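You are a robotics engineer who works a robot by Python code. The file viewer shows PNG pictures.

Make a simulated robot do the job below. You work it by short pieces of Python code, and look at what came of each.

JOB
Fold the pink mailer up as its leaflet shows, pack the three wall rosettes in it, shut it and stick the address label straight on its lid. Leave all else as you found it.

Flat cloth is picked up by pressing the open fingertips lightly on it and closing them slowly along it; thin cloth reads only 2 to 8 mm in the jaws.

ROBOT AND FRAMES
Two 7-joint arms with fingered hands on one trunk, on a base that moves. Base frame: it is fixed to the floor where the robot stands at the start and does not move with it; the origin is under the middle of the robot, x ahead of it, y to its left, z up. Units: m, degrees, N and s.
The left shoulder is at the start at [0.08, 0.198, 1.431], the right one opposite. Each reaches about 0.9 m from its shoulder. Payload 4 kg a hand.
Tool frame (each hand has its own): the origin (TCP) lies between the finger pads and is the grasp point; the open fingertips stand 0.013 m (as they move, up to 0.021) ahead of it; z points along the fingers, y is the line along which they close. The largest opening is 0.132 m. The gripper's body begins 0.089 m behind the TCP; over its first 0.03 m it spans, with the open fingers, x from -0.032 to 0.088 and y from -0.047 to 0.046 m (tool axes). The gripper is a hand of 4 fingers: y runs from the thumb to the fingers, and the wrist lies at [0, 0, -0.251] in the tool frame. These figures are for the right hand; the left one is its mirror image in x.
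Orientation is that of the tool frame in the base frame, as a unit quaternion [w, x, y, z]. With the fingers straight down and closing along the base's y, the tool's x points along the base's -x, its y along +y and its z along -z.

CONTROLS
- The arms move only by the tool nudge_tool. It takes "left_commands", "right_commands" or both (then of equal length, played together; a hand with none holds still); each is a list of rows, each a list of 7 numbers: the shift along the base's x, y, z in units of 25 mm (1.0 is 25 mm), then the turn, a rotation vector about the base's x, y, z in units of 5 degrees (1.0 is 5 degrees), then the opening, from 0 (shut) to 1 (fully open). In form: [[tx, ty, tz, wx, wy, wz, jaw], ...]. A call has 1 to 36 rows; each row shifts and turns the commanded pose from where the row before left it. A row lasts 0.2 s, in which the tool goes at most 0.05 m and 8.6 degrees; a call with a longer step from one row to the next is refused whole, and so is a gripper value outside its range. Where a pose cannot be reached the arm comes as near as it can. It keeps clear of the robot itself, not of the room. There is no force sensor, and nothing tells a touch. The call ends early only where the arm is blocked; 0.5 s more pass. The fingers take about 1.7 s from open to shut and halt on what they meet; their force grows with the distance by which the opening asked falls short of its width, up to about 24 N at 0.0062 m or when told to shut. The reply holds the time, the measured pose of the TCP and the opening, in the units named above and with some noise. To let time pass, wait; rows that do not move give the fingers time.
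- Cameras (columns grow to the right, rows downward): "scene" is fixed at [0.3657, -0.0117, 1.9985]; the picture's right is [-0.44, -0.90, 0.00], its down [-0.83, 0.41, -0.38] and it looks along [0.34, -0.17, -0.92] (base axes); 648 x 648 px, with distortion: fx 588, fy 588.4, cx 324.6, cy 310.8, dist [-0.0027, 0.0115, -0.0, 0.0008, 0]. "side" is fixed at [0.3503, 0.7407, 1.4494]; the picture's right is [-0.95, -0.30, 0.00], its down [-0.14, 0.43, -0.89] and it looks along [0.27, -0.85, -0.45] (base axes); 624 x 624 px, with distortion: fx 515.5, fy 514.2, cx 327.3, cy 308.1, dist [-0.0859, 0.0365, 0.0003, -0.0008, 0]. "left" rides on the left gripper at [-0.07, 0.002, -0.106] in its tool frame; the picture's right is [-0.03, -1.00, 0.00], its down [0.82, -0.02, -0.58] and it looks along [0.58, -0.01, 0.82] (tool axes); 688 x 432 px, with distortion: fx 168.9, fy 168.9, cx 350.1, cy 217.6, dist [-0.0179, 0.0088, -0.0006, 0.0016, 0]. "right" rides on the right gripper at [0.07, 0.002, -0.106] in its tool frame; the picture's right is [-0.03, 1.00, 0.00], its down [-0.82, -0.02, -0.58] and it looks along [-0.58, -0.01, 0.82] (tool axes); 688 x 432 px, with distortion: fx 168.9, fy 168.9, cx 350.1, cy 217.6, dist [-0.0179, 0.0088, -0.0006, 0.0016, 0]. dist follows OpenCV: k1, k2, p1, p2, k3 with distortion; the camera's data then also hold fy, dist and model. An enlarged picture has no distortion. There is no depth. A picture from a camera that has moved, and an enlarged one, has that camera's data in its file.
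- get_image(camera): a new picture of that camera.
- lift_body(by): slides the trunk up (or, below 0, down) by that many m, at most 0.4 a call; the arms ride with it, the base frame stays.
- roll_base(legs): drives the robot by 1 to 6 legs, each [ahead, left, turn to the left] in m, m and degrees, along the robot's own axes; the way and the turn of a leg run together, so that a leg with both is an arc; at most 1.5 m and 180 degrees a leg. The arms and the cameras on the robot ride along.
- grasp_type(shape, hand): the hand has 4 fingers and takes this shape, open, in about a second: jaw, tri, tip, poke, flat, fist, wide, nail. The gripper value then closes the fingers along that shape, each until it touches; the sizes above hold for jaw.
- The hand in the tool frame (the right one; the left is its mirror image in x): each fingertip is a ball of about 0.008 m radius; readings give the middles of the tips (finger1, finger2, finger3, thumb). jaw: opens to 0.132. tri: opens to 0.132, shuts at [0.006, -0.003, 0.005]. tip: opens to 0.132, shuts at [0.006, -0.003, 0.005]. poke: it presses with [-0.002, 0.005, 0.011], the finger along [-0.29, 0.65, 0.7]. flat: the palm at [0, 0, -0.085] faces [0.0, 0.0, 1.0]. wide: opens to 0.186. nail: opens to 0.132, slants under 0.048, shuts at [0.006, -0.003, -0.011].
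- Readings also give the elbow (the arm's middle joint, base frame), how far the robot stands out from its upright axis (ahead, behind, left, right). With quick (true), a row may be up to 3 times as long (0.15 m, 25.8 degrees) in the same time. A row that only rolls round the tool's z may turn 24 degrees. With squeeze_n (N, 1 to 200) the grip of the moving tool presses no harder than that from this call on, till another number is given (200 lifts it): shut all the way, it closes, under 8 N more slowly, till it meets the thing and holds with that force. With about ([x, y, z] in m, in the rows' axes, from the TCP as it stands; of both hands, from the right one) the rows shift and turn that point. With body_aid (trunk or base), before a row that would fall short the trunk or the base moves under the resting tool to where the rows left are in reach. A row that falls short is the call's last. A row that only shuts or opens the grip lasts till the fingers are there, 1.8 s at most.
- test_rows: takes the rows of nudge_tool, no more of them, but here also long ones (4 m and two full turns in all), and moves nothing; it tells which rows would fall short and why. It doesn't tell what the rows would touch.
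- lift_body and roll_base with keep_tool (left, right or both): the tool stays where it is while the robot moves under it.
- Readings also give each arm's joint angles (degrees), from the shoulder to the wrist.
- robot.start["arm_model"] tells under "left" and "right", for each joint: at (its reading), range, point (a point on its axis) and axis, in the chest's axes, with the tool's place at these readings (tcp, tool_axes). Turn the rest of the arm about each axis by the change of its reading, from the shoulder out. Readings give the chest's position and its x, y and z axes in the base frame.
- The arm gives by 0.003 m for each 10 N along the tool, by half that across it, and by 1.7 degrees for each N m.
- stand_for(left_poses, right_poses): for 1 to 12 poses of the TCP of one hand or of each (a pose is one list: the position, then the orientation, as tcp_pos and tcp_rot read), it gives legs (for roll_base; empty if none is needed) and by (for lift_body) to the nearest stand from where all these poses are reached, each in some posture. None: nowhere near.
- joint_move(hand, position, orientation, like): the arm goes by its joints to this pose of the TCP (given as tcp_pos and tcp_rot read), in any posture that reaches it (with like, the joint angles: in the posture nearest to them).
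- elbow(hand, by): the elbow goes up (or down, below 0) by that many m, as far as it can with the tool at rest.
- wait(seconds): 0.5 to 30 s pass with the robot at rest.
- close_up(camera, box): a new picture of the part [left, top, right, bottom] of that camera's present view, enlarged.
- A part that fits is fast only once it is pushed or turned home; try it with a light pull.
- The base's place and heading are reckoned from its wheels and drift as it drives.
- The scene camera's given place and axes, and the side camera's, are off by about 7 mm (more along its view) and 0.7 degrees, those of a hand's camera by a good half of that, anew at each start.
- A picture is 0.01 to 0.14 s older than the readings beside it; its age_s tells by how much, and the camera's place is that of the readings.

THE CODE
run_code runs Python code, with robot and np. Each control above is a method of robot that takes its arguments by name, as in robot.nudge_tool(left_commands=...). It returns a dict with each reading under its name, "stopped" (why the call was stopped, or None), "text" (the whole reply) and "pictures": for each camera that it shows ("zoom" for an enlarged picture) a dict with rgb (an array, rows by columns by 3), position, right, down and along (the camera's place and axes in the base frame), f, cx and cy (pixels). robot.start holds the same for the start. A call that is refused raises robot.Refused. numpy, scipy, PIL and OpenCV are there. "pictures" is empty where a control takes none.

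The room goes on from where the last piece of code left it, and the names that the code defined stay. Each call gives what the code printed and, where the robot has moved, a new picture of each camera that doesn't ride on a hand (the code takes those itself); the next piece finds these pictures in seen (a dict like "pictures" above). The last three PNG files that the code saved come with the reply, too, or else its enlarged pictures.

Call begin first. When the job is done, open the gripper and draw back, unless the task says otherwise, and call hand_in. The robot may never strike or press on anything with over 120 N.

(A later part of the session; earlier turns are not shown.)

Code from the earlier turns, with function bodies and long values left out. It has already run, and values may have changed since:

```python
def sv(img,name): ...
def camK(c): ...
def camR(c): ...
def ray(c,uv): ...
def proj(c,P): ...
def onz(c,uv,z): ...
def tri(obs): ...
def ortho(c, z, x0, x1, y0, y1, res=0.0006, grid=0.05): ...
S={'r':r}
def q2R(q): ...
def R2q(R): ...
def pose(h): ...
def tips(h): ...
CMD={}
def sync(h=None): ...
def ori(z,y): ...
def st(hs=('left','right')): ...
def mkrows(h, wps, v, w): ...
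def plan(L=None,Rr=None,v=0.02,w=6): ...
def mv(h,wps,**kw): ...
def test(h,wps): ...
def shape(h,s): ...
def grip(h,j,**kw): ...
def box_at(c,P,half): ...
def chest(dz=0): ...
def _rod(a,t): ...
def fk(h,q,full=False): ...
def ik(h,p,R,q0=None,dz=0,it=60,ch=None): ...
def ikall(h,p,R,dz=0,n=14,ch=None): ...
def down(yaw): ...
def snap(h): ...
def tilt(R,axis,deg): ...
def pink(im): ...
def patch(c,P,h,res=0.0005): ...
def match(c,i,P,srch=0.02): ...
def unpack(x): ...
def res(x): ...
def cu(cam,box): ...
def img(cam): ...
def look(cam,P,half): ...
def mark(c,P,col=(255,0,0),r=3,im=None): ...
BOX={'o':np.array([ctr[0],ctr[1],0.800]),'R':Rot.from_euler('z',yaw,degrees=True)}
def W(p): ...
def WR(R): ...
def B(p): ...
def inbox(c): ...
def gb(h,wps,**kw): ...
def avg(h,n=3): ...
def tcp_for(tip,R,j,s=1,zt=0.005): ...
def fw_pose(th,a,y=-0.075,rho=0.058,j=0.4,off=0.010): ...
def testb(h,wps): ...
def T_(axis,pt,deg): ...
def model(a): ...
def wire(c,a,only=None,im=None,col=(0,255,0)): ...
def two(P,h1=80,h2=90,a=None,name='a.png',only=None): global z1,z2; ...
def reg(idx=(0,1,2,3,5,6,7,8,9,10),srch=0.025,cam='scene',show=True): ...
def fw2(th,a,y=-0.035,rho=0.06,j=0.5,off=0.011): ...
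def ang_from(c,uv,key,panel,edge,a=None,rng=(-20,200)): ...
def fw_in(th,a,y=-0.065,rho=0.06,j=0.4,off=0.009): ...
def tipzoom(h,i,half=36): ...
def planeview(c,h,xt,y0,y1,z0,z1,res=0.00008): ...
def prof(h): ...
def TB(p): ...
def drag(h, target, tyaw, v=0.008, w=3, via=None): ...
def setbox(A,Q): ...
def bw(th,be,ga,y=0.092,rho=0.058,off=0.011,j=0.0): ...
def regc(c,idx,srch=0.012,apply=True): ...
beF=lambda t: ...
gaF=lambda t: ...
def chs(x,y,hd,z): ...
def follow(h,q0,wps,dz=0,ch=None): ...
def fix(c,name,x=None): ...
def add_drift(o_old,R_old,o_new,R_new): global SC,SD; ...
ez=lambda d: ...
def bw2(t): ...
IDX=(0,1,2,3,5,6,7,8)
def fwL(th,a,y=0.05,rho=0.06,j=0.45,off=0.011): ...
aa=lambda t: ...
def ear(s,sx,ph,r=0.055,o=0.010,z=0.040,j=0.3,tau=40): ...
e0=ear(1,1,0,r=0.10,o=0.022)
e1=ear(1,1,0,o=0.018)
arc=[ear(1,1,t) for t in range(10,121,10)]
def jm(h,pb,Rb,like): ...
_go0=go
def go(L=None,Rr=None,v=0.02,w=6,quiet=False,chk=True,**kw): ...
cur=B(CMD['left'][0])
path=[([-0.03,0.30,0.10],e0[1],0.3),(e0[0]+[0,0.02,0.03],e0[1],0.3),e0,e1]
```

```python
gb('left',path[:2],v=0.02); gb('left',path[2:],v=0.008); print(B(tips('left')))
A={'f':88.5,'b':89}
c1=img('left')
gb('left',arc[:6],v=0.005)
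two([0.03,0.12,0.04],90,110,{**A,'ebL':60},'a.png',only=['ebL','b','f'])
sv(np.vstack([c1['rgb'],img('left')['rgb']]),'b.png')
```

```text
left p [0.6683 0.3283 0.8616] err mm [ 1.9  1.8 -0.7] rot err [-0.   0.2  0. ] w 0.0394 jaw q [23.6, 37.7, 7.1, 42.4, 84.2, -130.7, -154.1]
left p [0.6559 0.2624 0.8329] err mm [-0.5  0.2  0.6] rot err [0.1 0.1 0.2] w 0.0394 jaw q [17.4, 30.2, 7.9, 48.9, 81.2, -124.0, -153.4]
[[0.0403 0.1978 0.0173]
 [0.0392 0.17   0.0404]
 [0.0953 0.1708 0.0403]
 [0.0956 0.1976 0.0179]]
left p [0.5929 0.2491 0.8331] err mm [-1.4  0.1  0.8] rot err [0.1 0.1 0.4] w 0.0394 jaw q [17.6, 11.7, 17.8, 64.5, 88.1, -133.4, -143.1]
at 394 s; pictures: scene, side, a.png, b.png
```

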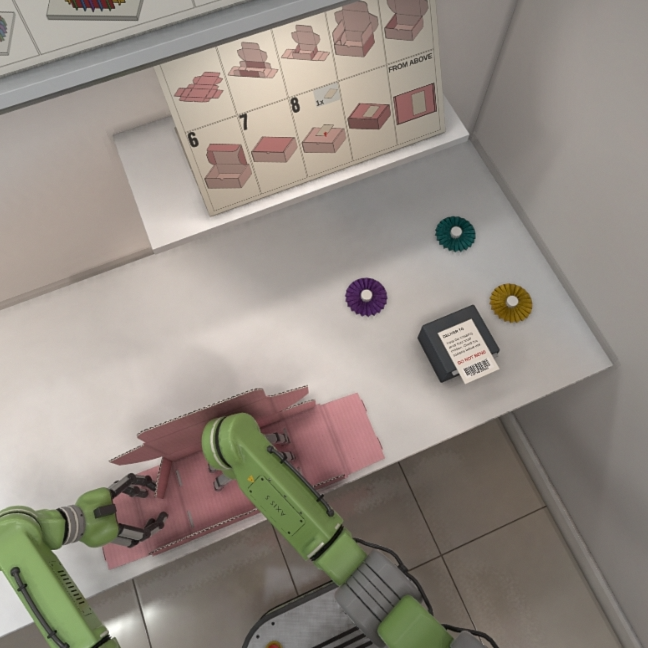

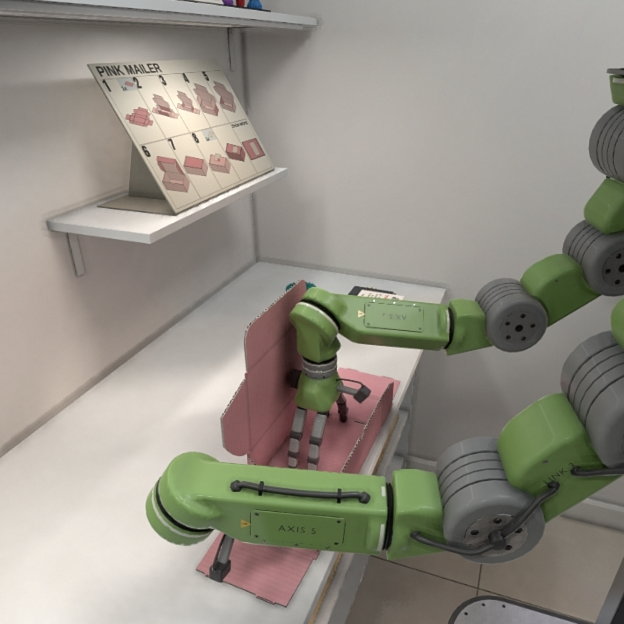

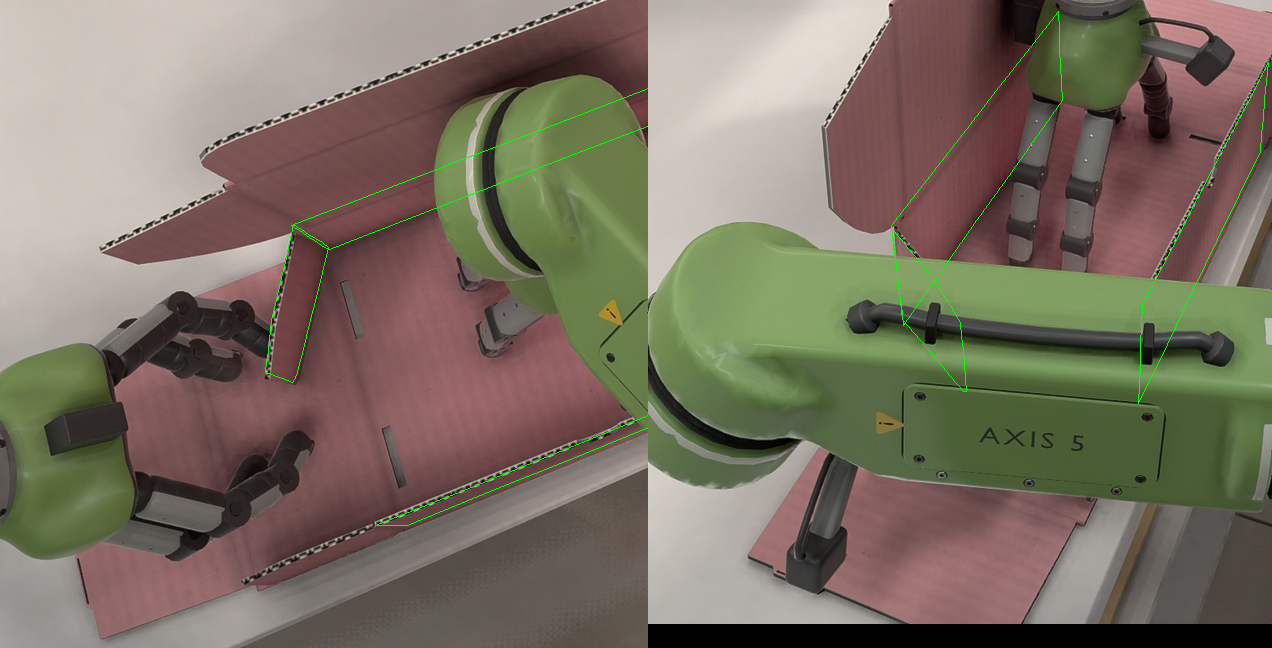

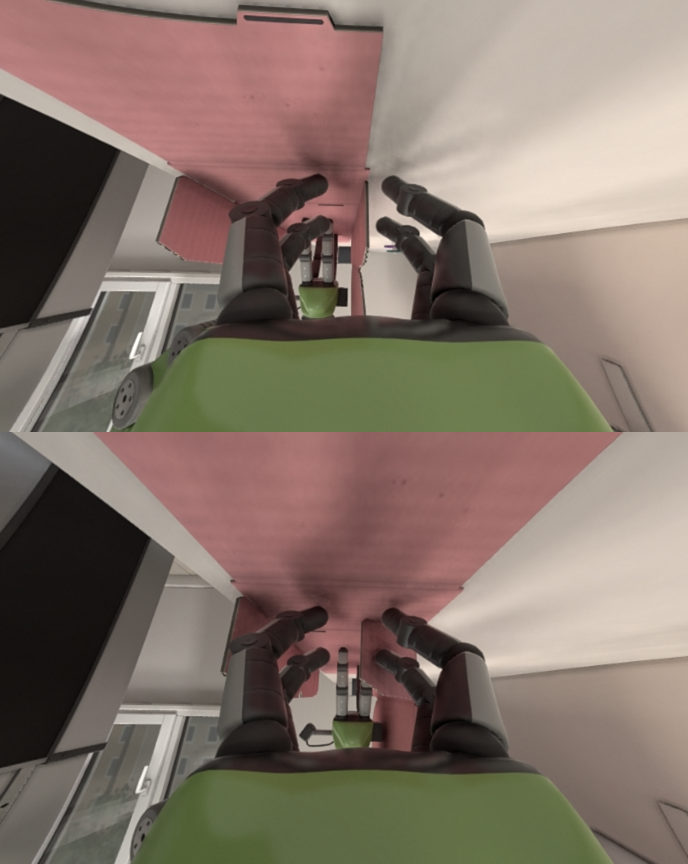

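```python
gb('left',[ear(1,1,t) for t in [70,80,90,100,110,118,125]],v=0.005)
z=look('scene',W([0.03,0.11,0.04]),70); a=wire(z,{**A,'ebL':125},['ebL','b','f'])
gb('left',[ear(1,1,t) for t in [110,95,80,65]],v=0.008); S['r']=robot.wait(seconds=1)
z1=look('scene',W([0.03,0.11,0.04]),70); b=wire(z1,{**A,'ebL':85},['ebL','b','f']); sv(np.hstack([a,b]),'a.png')
```

```text
left p [0.5812 0.1884 0.831 ] err mm [ 0.4 -2.  -1.3] rot err [0.  0.1 0.1] w 0.0393 jaw q [10.4, 6.4, 19.3, 70.0, 85.6, -127.8, -139.9]
left p [0.5901 0.2462 0.8331] err mm [-0.9  0.8  0.8] rot err [0.1 0.2 0. ] w 0.0395 jaw q [17.2, 10.2, 19.0, 65.1, 88.4, -133.5, -142.5]
at 401 s; pictures: scene, side, a.png
```

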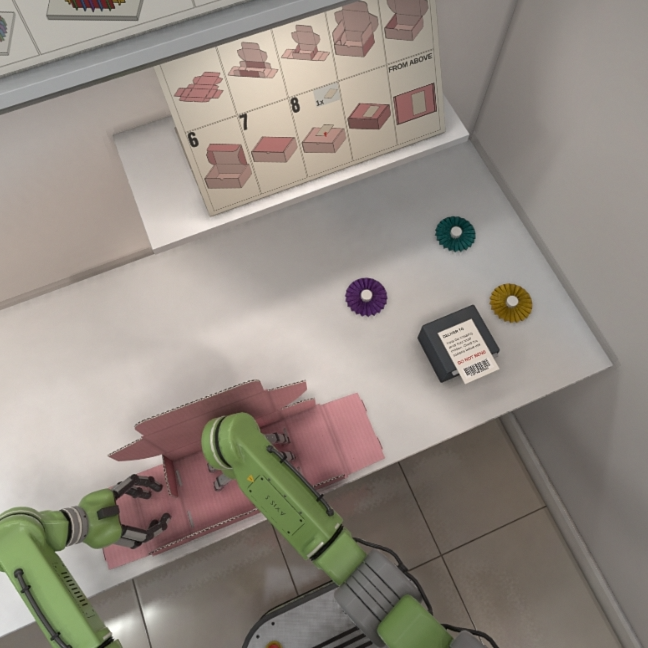

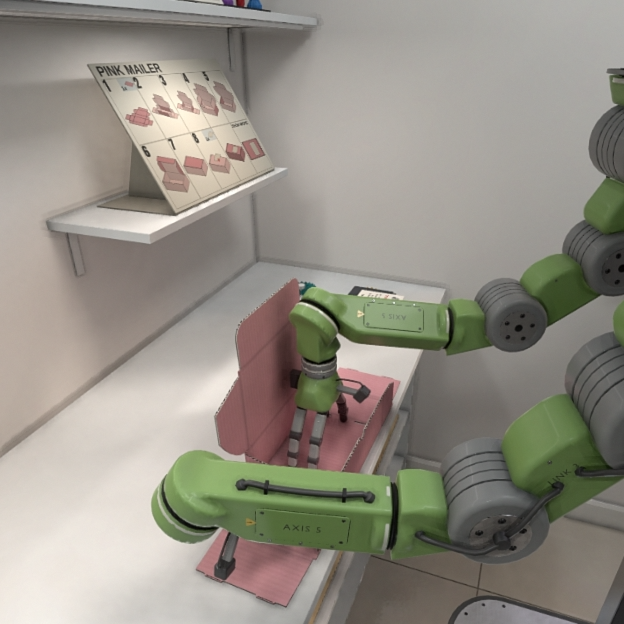

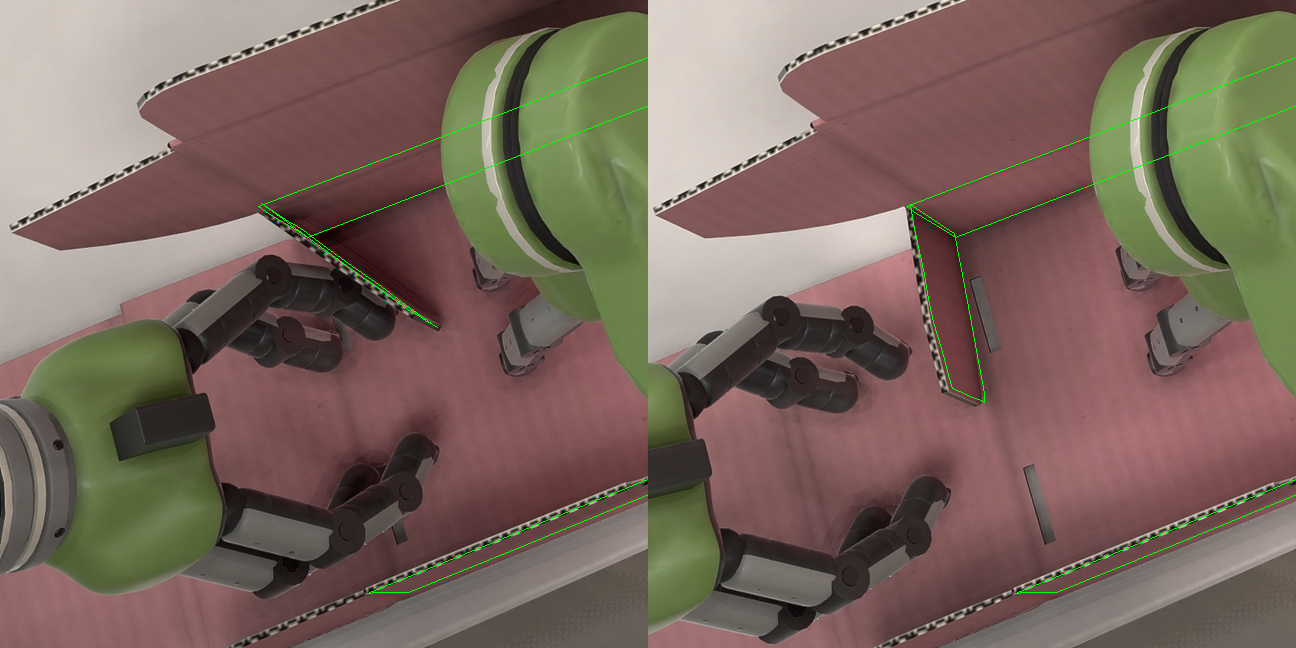

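```python
f0=ear(1,-1,0,r=0.10,o=0.022); f1=ear(1,-1,0,o=0.018)
gb('left',[([-0.003,0.235,0.04],None),f0],v=0.015,quiet=True); gb('left',[f1],v=0.008)
gb('left',[ear(1,-1,t) for t in [10,20,30,40,50,60,70,80,90,100,110,120,128,134]],v=0.005)
z=look('scene',W([0.0,0.11,0.04]),70); a=wire(z,{**A,'ebL':130,'efL':134},['ebL','efL','b','f'])
gb('left',[ear(1,1,134)],v=0.003)
gb('left',[([0.0,0.19,0.035],None)],v=0.008); S['r']=robot.wait(seconds=1)
z1=look('scene',W([0.0,0.11,0.04]),70); b=wire(z1,{**A,'ebL':91,'efL':91},['ebL','efL','b','f']); sv(np.hstack([a,b]),'a.png')
```

```text
left p [0.5195 0.2747 0.8321] err mm [-1.1  0.  -0.2] rot err [0.1 0.2 0. ] w 0.0395 jaw q [23.7, -4.9, 28.2, 73.4, 96.1, -144.8, -138.0]
left p [0.5756 0.1832 0.8341] err mm [-1.4  0.1  1.8] rot err [-0.1  0.2  0.1] w 0.0388 jaw q [9.6, 4.1, 22.4, 69.2, 85.3, -127.2, -139.6]
left p [0.5843 0.1821 0.8329] err mm [-0.  -0.3  0.6] rot err [0.  0.1 0. ] w 0.0392 jaw q [9.3, 6.0, 21.6, 67.6, 84.6, -126.2, -140.5]
left p [0.5877 0.2701 0.837 ] err mm [-1.1 -1.3  2. ] rot err [0.  0.1 0.1] w 0.0392 jaw q [20.3, 10.0, 22.1, 61.7, 89.7, -136.2, -143.5]
at 417 s; pictures: scene, side, a.png
```

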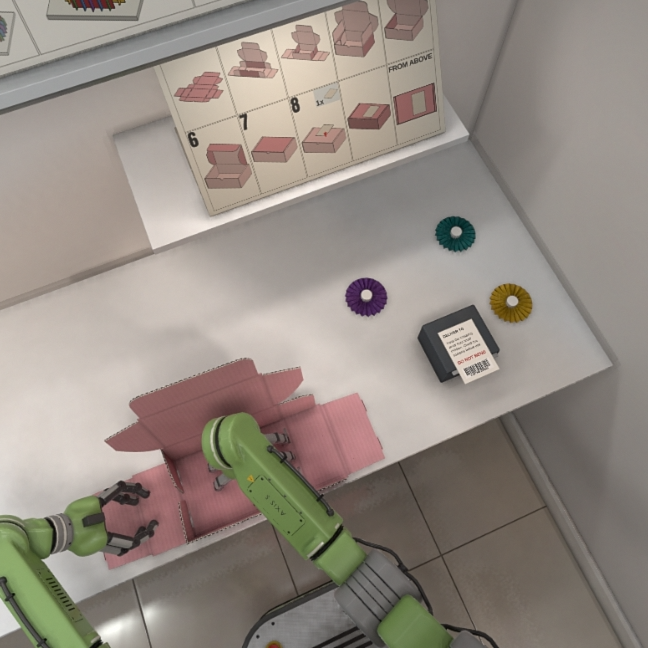

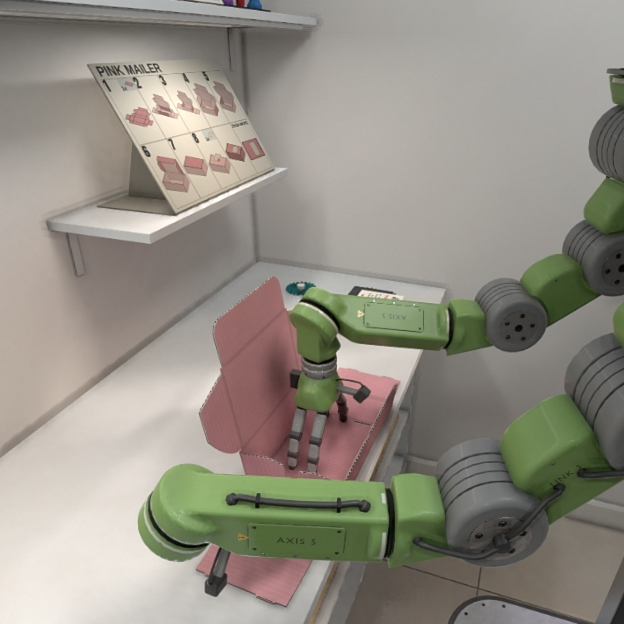

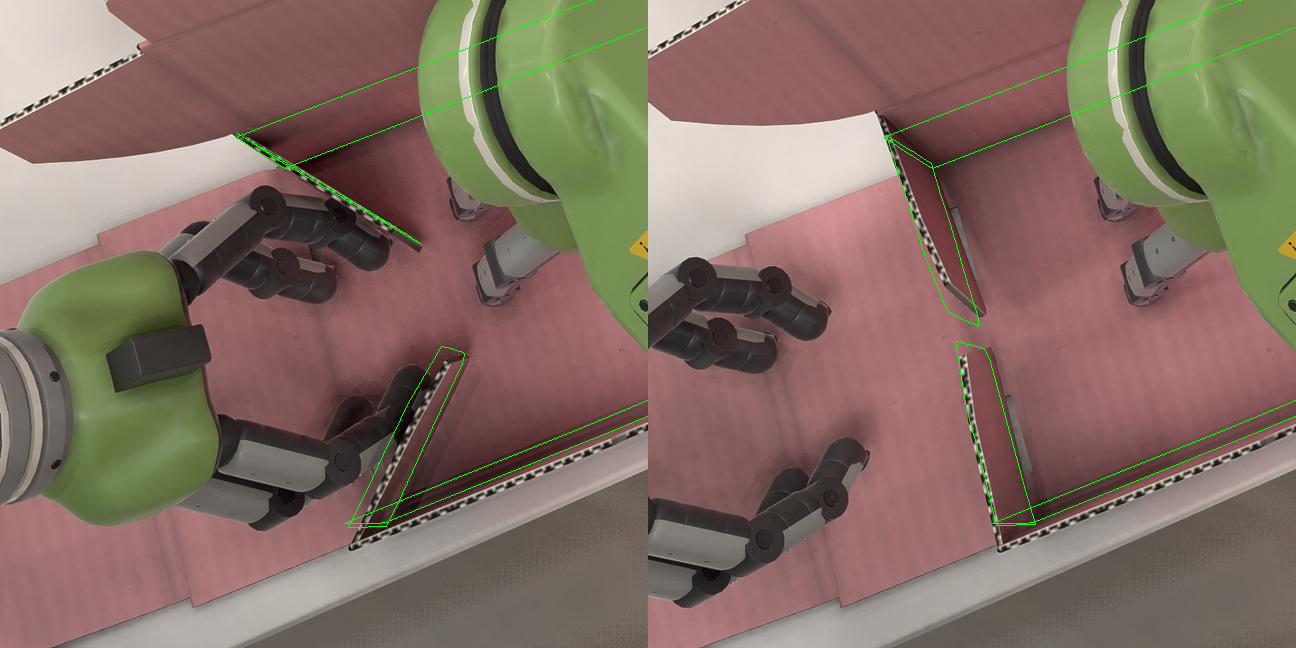

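```python
gb('left',[([-0.02,0.25,0.10],None),([-0.04,0.24,0.14],tilt(down(150),'x',-10),0.85)],v=0.015)
gb('right',[([0.008,-0.03,0.06],None),([0.0,-0.03,0.12],None,0.8),([-0.12,-0.31,0.16],tilt(down(40),'y',-15),0.3)],v=0.015)
jm('right',[-0.10,-0.33,0.15],tilt(tilt(down(80),'x',15),'y',-20),[30,-20,50,70,70,-140,-120])
reg(idx=IDX,srch=0.01)
gb('left',[([-0.005,0.02,0.12],down(180),0.85)],v=0.015)
gb('left',[([0.008,0.02,0.07],None),([0.010,0.02,0.021],None)],v=0.012)
gb('left',[([0.010,0.02,0.009],None)],v=0.004); print(B(tips('left')))
A={'f':81,'b':80,'efL':93,'ebL':93}
two([0.0,0,0.03],150,150,A,'a.png')
```

```text
left p [0.5531 0.324  0.9397] err mm [-0.4 -0.9 -0.3] rot err [0.  0.1 0.2] w 0.1086 jaw q [13.4, -17.7, 68.9, 62.2, 77.3, -155.7, -63.9]
right p [ 0.4572 -0.1538  0.9516] err mm [33.7 61.7 -8.4] rot err [ 1.7  3.3 -9.4] w 0.0515 jaw q [7.1, -44.0, 71.1, 95.2, 123.6, 143.5, -2.2]
STOPPED stopped in row 26 (right hand): the arm was blocked (arm near the robot's body); the commanded pose is now the measured one
Traceback (most recent call last):
  File "code18", line 3, in gb
    return mv(h,[(None if w[0] is None else W(w[0]),None if w[1] is None else WR(w[1]),w[2] if len(w)>2 else None) for w in wps],**kw)
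  File "code8", line 59, in mv
    def mv(h,wps,**kw): return go(**{('L' if h=='left' else 'Rr'):wps},**kw)
                               ~~^^^^^^^^^^^^^^^^^^^^^^^^^^^^^^^^^^^^^^^^^^^
  File "code57", line 9, in go
    return _go0(L,Rr,v,w,quiet,**kw)
  File "code12", line 13, in go
    raise RuntimeError('stopped/short: %s'%r.get('stopped'))
RuntimeError: stopped/short: stopped in row 26 (right hand): the arm was blocked (arm near the robot's body); the commanded pose is now the measured one
at 427 s; pictures: scene, side
```

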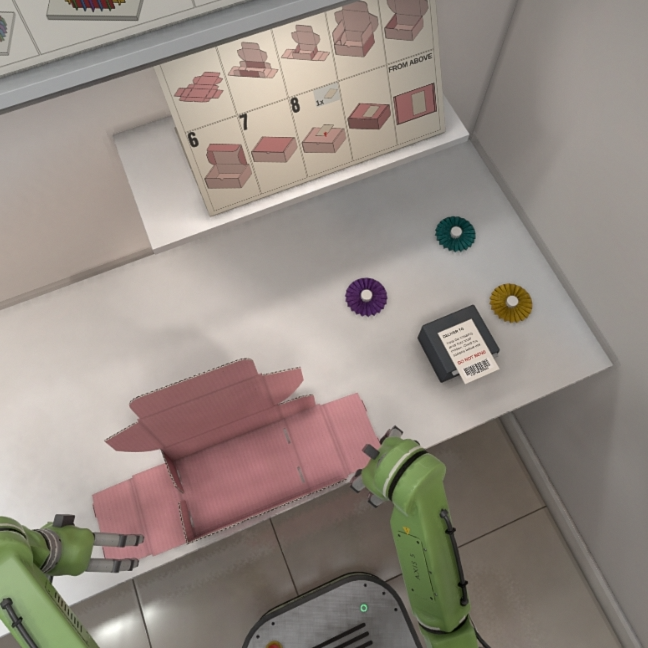

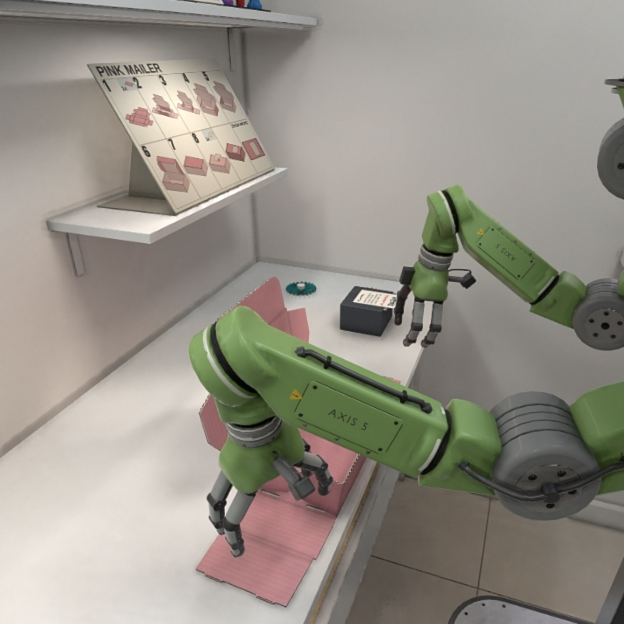

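```python
print(S['r']['right_elbow'],S['r']['chest position'],B(pose('right')[0]))
gb('right',[([-0.06,-0.33,0.16],tilt(down(40),'y',-8),0.3)],v=0.015); print(S['r']['right_elbow'])
```

```text
[0.1368, -0.0984, 1.065] [0.0759, 0.1055, 1.3194] [-0.0921 -0.2455  0.1516]
right p [ 0.4573 -0.1538  0.9515] err mm [-24.2  87.1  -8.5] rot err [ 0.3 -3.7 -9.5] w 0.0386 jaw q [7.0, -41.7, 69.2, 97.3, 119.0, 149.2, -6.6]
STOPPED stopped in row 2 (right hand): the arm was blocked (arm near the robot's body); the commanded pose is now the measured one
Traceback (most recent call last):
  File "code18", line 3, in gb
    return mv(h,[(None if w[0] is None else W(w[0]),None if w[1] is None else WR(w[1]),w[2] if len(w)>2 else None) for w in wps],**kw)
  File "code8", line 59, in mv
    def mv(h,wps,**kw): return go(**{('L' if h=='left' else 'Rr'):wps},**kw)
                               ~~^^^^^^^^^^^^^^^^^^^^^^^^^^^^^^^^^^^^^^^^^^^
  File "code57", line 9, in go
    return _go0(L,Rr,v,w,quiet,**kw)
  File "code12", line 13, in go
    raise RuntimeError('stopped/short: %s'%r.get('stopped'))
RuntimeError: stopped/short: stopped in row 2 (right hand): the arm was blocked (arm near the robot's body); the commanded pose is now the measured one
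at 428 s; pictures: scene, side
```

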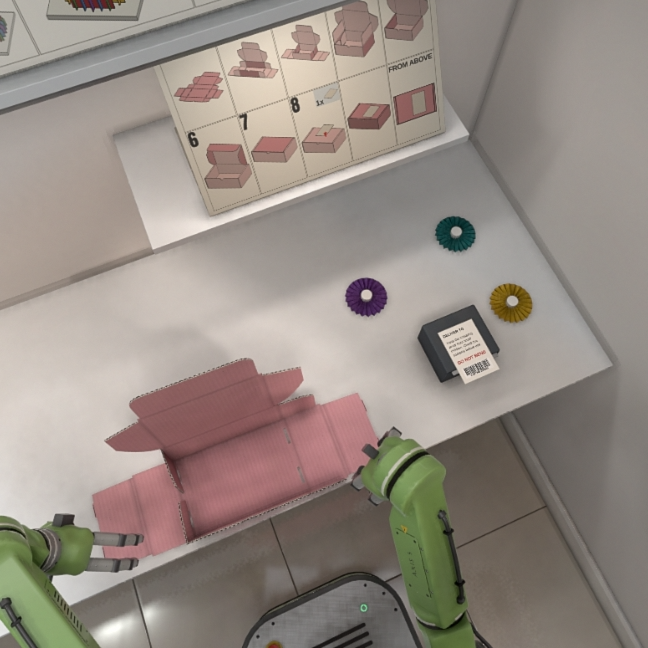

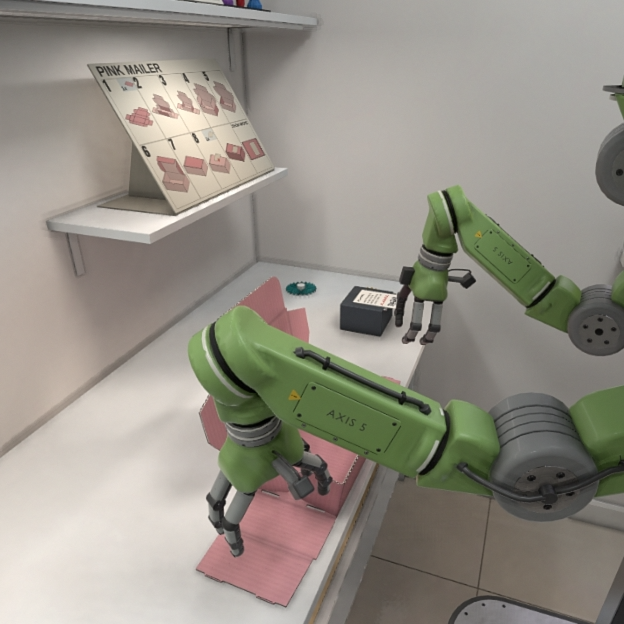

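```python
gb('right',[([-0.03,-0.245,0.14],None,0.3)],v=0.012); print(S['r']['right_elbow'],S['r']['chest position'])
gb('right',[([-0.02,-0.33,0.15],None,0.3)],v=0.012); print(S['r']['right_elbow'],S['r']['chest position'])
```

```text
right p [ 0.5192 -0.1593  0.9401] err mm [ 0.1 -0.3  0.1] rot err [ 0.1  0.  -0.1] w 0.041 jaw q [6.1, -26.4, 63.9, 85.9, 121.4, 146.1, -3.2]
[0.197, -0.107, 1.0492] [0.0749, 0.1046, 1.3107]
right p [ 0.5223 -0.2443  0.9502] err mm [1.  0.3 0.2] rot err [ 0.1  0.  -0.1] w 0.041 jaw q [19.5, -22.1, 66.7, 77.9, 125.3, 144.7, -14.3]
[0.2136, -0.1279, 1.0657] [0.0756, 0.1046, 1.3129]
at 432 s; pictures: scene, side
```

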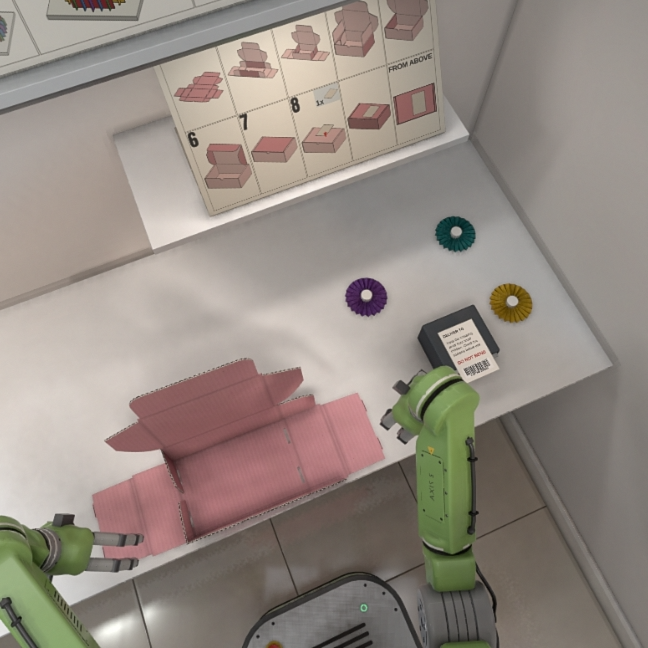

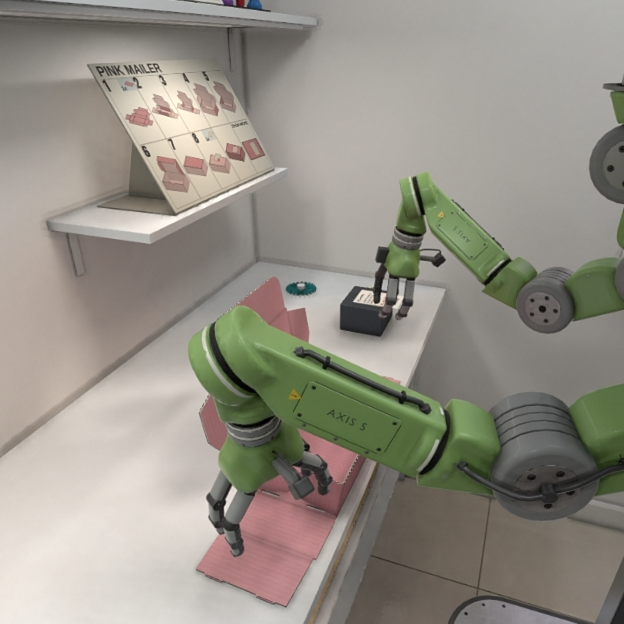

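```python
gb('right',[([-0.02,-0.38,0.165],tilt(down(40),'y',-15),0.3)],v=0.012)
jm('right',[-0.02,-0.38,0.165],tilt(tilt(down(70),'x',10),'y',-25),[30,-20,50,70,70,-140,-120])
reg(idx=IDX,srch=0.01)
gb('left',[([-0.005,0.02,0.12],down(180),0.85)],v=0.015)
gb('left',[([0.008,0.02,0.07],None),([0.010,0.02,0.021],None)],v=0.012)
gb('left',[([0.010,0.02,0.009],None)],v=0.004); print(B(tips('left')))
A={'f':81,'b':80,'efL':93,'ebL':93}
two([0.0,0,0.03],150,150,A,'a.png')
```

```text
right p [ 0.5158 -0.2952  0.9657] err mm [-0.9 -0.8  0.7] rot err [ 0.1 -0.1 -0.4] w 0.041 jaw q [28.6, -20.6, 68.1, 76.2, 131.6, 142.3, -28.9]
right p [ 0.5172 -0.294   0.9641] err mm [0. 0. 0.] rot err [0. 0. 0.] w 0.0408 jaw q [37.7, -12.2, 43.1, 94.0, 77.4, -139.3, -133.7]
box [0.5717 0.0823 0.8   ] -5.4 n 5 res mm [0. 0. 0. 0. 0.]
left p [0.5687 0.1002 0.9222] err mm [ 0.1 -2.5  2.2] rot err [-0.  -0.1 -0.1] w 0.1098 jaw q [-22.7, -6.4, 66.7, 47.2, 51.6, -137.0, -17.7]
left p [0.5824 0.1022 0.8218] err mm [-1.1  0.9  0.8] rot err [-0.  -0.1 -0.2] w 0.1098 jaw q [-21.8, 0.4, 48.6, 47.1, 39.7, -118.0, -30.6]
left p [0.5836 0.1003 0.8159] err mm [ 0.1 -1.   6.9] rot err [-0.2 -0.2 -0.3] w 0.1109 jaw q [-21.6, 1.3, 47.0, 46.6, 38.9, -116.2, -31.8]
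[[-0.0077 -0.0449  0.0115]
 [ 0.0281 -0.0446  0.0113]
 [ 0.0283  0.0821  0.0106]
 [-0.0077  0.0836  0.0105]]
at 447 s; pictures: scene, side, a.png
```

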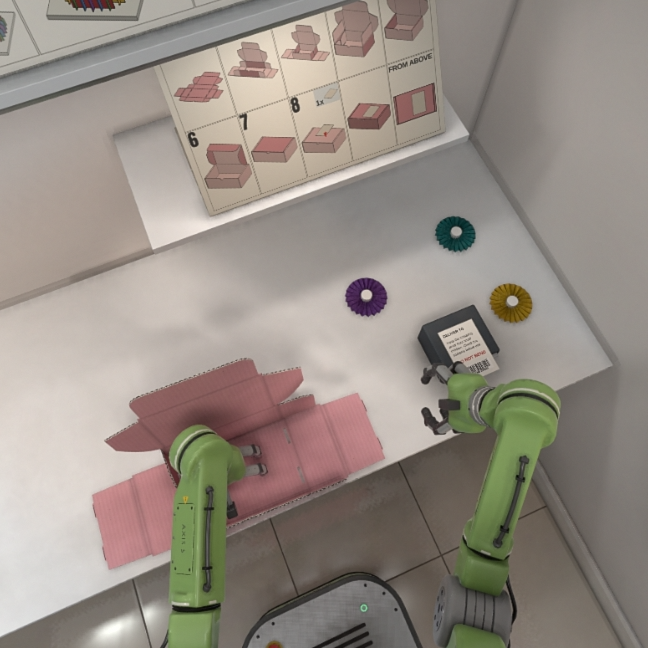

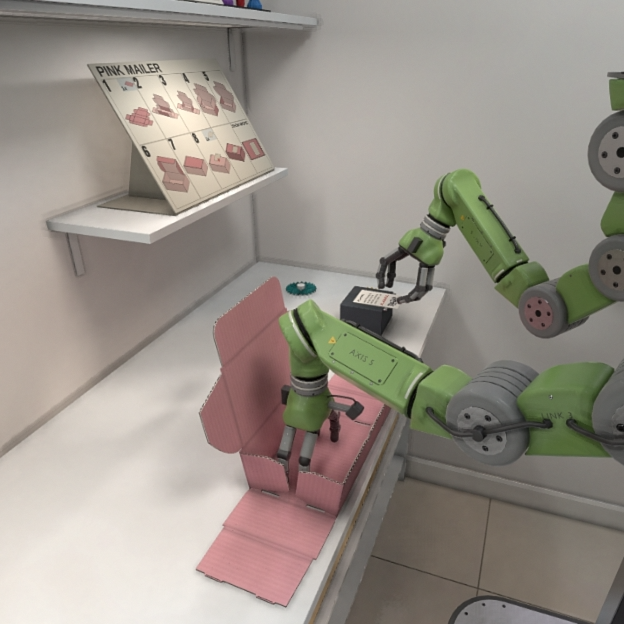

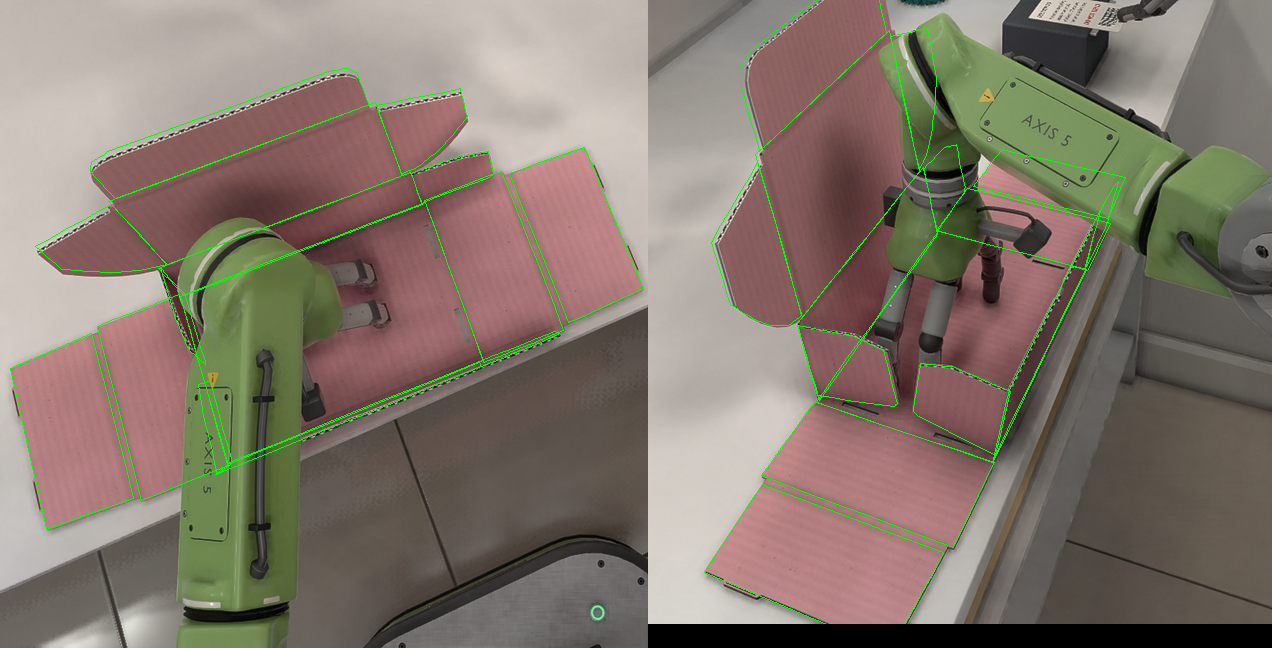

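```python
e0=ear(-1,1,0,r=0.10,o=0.026); e1=ear(-1,1,0,o=0.024)
gb('right',[([0.02,-0.28,0.12],e0[1],0.3),(e0[0]+[0,-0.005,0.03],e0[1],0.3)],v=0.02)
gb('right',[e0,e1],v=0.008); print(B(tips('right')))
gb('right',[ear(-1,1,t) for t in [10,20,30,40,50,60,70,80,90,100,110,118,125]],v=0.005)
z=look('scene',W([0.0,-0.11,0.04]),70); a=wire(z,{**A,'b':88,'ebR':125},['ebR','efR','b','f'])
gb('right',[ear(-1,1,t) for t in [110,95,80,65]],v=0.008)
z1=look('scene',W([0.0,-0.11,0.04]),70); b=wire(z1,{**A,'b':88,'ebR':85},['ebR','efR','b','f']); sv(np.hstack([a,b]),'a.png')
```

```text
right p [ 0.6246 -0.1612  0.8622] err mm [-0.6 -0.4 -0.1] rot err [ 0.3 -0.1  0. ] w 0.0408 jaw q [22.3, 23.7, 21.8, 46.0, 86.4, -131.3, -147.2]
right p [ 0.6269 -0.1114  0.8327] err mm [-1.  -0.6  0.4] rot err [-0.  -0.1  0.2] w 0.0408 jaw q [17.0, 21.2, 19.0, 48.8, 81.3, -122.4, -150.1]
[[ 0.0456 -0.1989  0.0175]
 [ 0.0466 -0.171   0.0396]
 [ 0.1009 -0.1706  0.0403]
 [ 0.1015 -0.1987  0.0178]]
right p [ 0.5617 -0.0247  0.8335] err mm [0.8 1.1 1.2] rot err [ 0.1 -0.1  0.1] w 0.0401 jaw q [9.1, -1.9, 30.0, 67.8, 82.9, -122.9, -139.1]
right p [ 0.56   -0.0811  0.8335] err mm [-0.8  0.6  1.2] rot err [ 0.1 -0.1  0.1] w 0.0406 jaw q [16.5, 1.1, 30.0, 63.8, 86.4, -129.3, -141.6]
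at 461 s; pictures: scene, side, a.png
```

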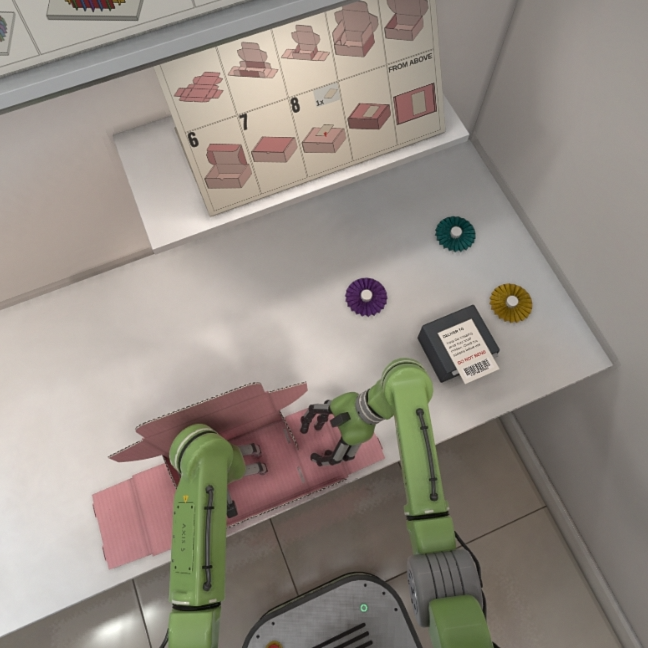

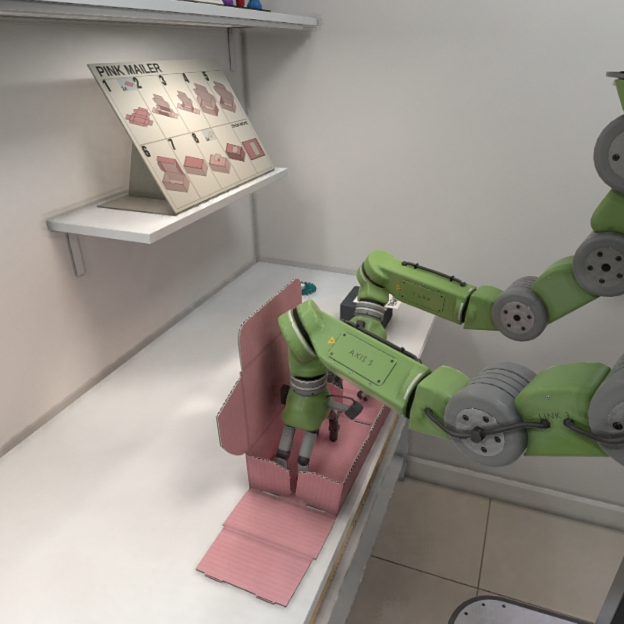

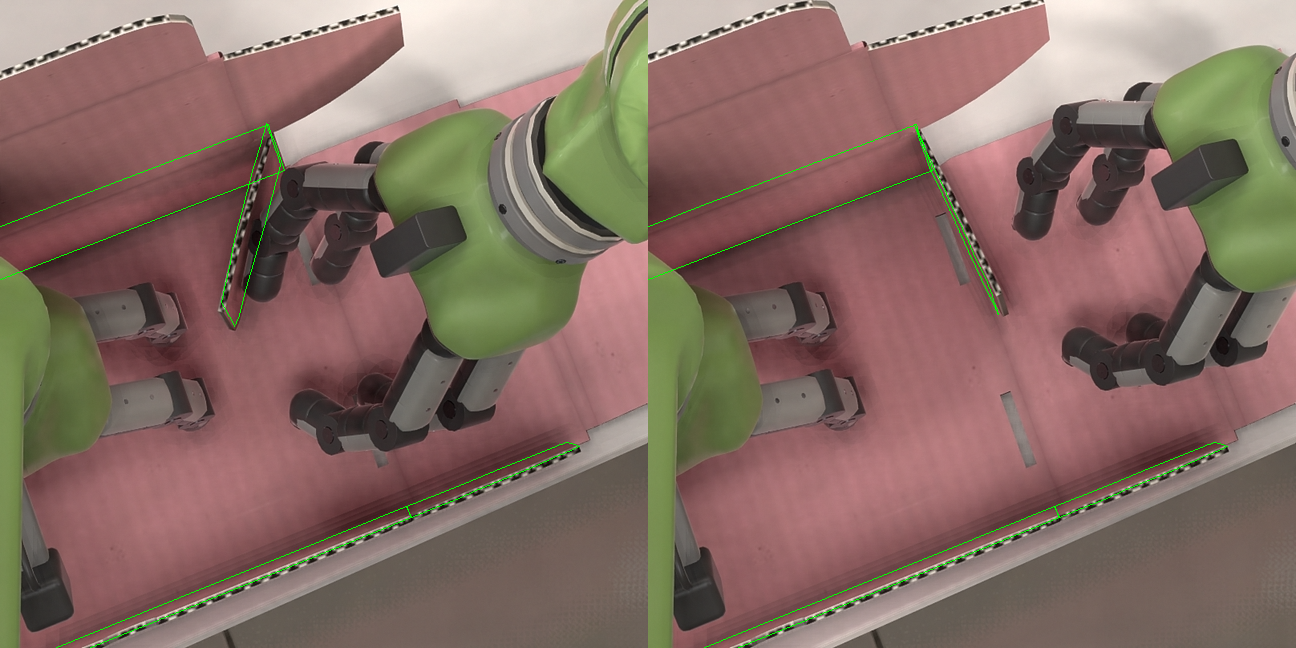

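```python
f0=ear(-1,-1,0,r=0.10,o=0.026); f1=ear(-1,-1,0,o=0.024)
gb('right',[([-0.003,-0.235,0.04],None),f0],v=0.015,quiet=True); gb('right',[f1],v=0.008)
gb('right',[ear(-1,-1,t) for t in [10,20,30,40,50,60,70,80,90,100,110,120,128,133]],v=0.005)
z=look('scene',W([0.0,-0.11,0.04]),70); a=wire(z,{**A,'b':88,'ebR':130,'efR':134},['ebR','efR','b','f'])
gb('right',[ear(-1,1,133)],v=0.003)
gb('right',[([0.0,-0.19,0.035],None)],v=0.008); S['r']=robot.wait(seconds=1)
z1=look('scene',W([0.0,-0.11,0.04]),70); b=wire(z1,{**A,'b':85,'ebR':91,'efR':91},['ebR','efR','b','f']); sv(np.hstack([a,b]),'a.png')
```

```text
right p [ 0.4799 -0.0958  0.8357] err mm [-0.3  1.1  3.4] rot err [ 0.1 -0.1  0.1] w 0.0406 jaw q [23.0, -16.0, 38.7, 74.0, 92.7, -139.3, -138.8]
right p [ 0.5594 -0.018   0.8339] err mm [0.4 0.7 1.6] rot err [ 0.3 -0.1  0. ] w 0.0406 jaw q [8.2, -3.2, 31.7, 67.1, 82.3, -121.8, -139.3]
right p [ 0.5656 -0.0199  0.8339] err mm [ 0.4 -0.6  1.6] rot err [ 0.3 -0.1  0. ] w 0.0402 jaw q [8.2, -1.9, 31.2, 66.1, 82.1, -121.4, -139.7]
right p [ 0.5521 -0.1072  0.8365] err mm [-1.7 -0.4  1.5] rot err [ 0.2 -0.1 -0.1] w 0.0404 jaw q [20.0, 0.3, 32.7, 61.7, 88.3, -132.8, -142.2]
at 477 s; pictures: scene, side, a.png
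```

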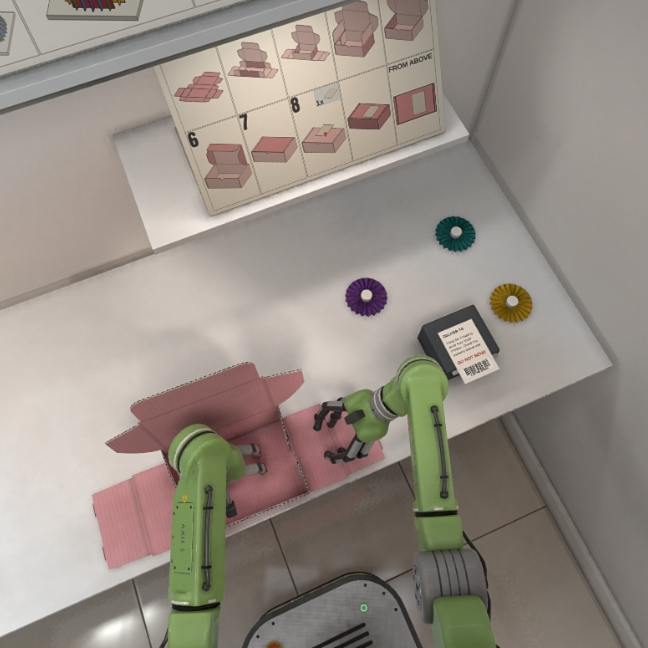

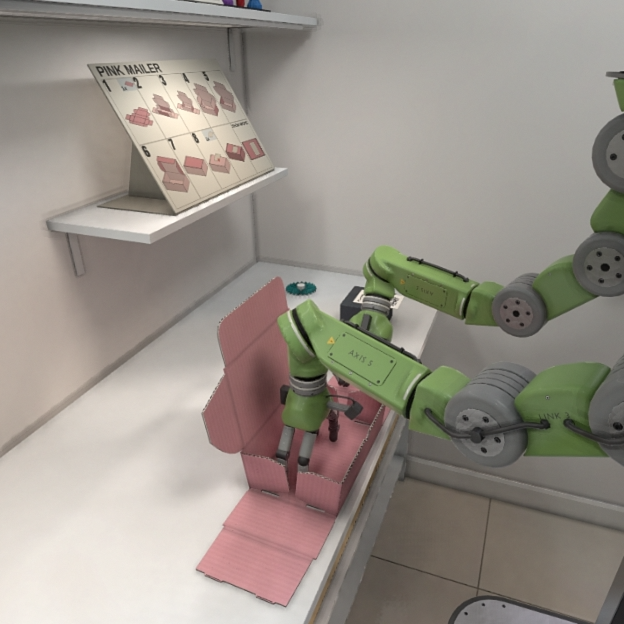

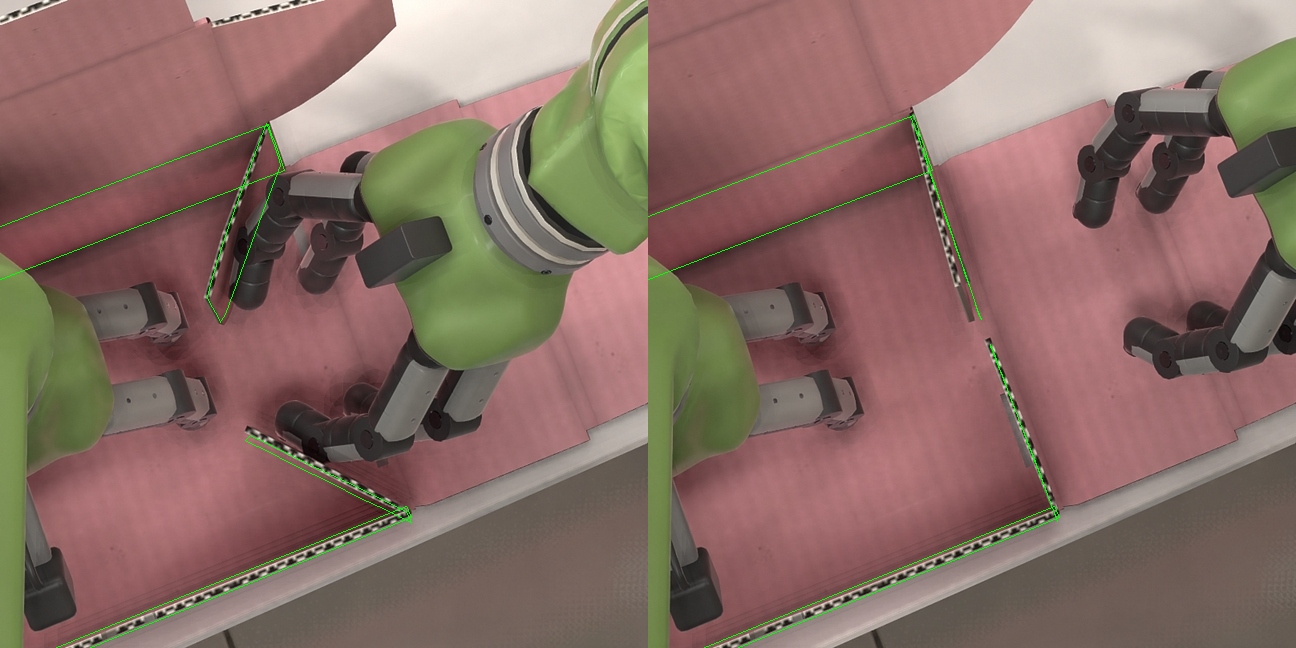

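```python
def edge_x(y):
    a=B(TB([-0.113,-0.5,0])); b=B(TB([-0.113,0.5,0])); return a[0]+(b[0]-a[0])*(y-a[1])/(b[1]-a[1])
print([round(edge_x(y),4) for y in (-0.25,0,0.25)])
gb('right',[([-0.02,-0.24,0.11],None)],v=0.015,quiet=True)
gb('left',[([0.010,0.02,0.022],None),([-0.045,0.0,0.022],None)],v=0.008)
Rz=ez(1.6)*down(180)
gb('left',[([-0.06,0.0,0.022],None),([-0.098,0.0,0.022],Rz)],v=0.004)
BOX['o']=W([-0.047,0,0]); BOX['R']=BOX['R']*ez(1.6)
gb('left',[([0.012,0.02,0.024],down(180))],v=0.008)
reg(idx=IDX,srch=0.015)
print([round(edge_x(y),4) for y in (-0.25,0,0.25)])
A={'f':82.5,'b':83,'efL':93,'ebL':93,'efR':90.5,'ebR':95}
two([0.0,0,0.03],150,150,A,'a.png')
```

```text
[np.float64(-0.0853), np.float64(-0.093), np.float64(-0.1007)]
left p [0.5281 0.0863 0.8239] err mm [ 1.2 -0.3  1.9] rot err [ 0.1 -0.2 -0.1] w 0.1118 jaw q [-26.9, -11.0, 54.2, 55.3, 41.7, -121.6, -23.4]
left p [0.4748 0.0921 0.823 ] err mm [0.7 0.6 1. ] rot err [ 0.1 -0.1 -0.2] w 0.1118 jaw q [-30.4, -23.1, 59.6, 62.8, 42.4, -123.1, -17.5]
left p [0.5368 0.1074 0.825 ] err mm [-1.4  1.5  1. ] rot err [ 0.2 -0.  -0.3] w 0.1116 jaw q [-23.8, -11.2, 54.5, 56.1, 42.7, -123.4, -23.9]
box [0.5249 0.0872 0.8   ] -3.94 n 4 res mm [1.1 0.5 1.  1.1]
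[np.float64(-0.0446), np.float64(-0.0459), np.float64(-0.0472)]
at 487 s; pictures: scene, side, a.png
```

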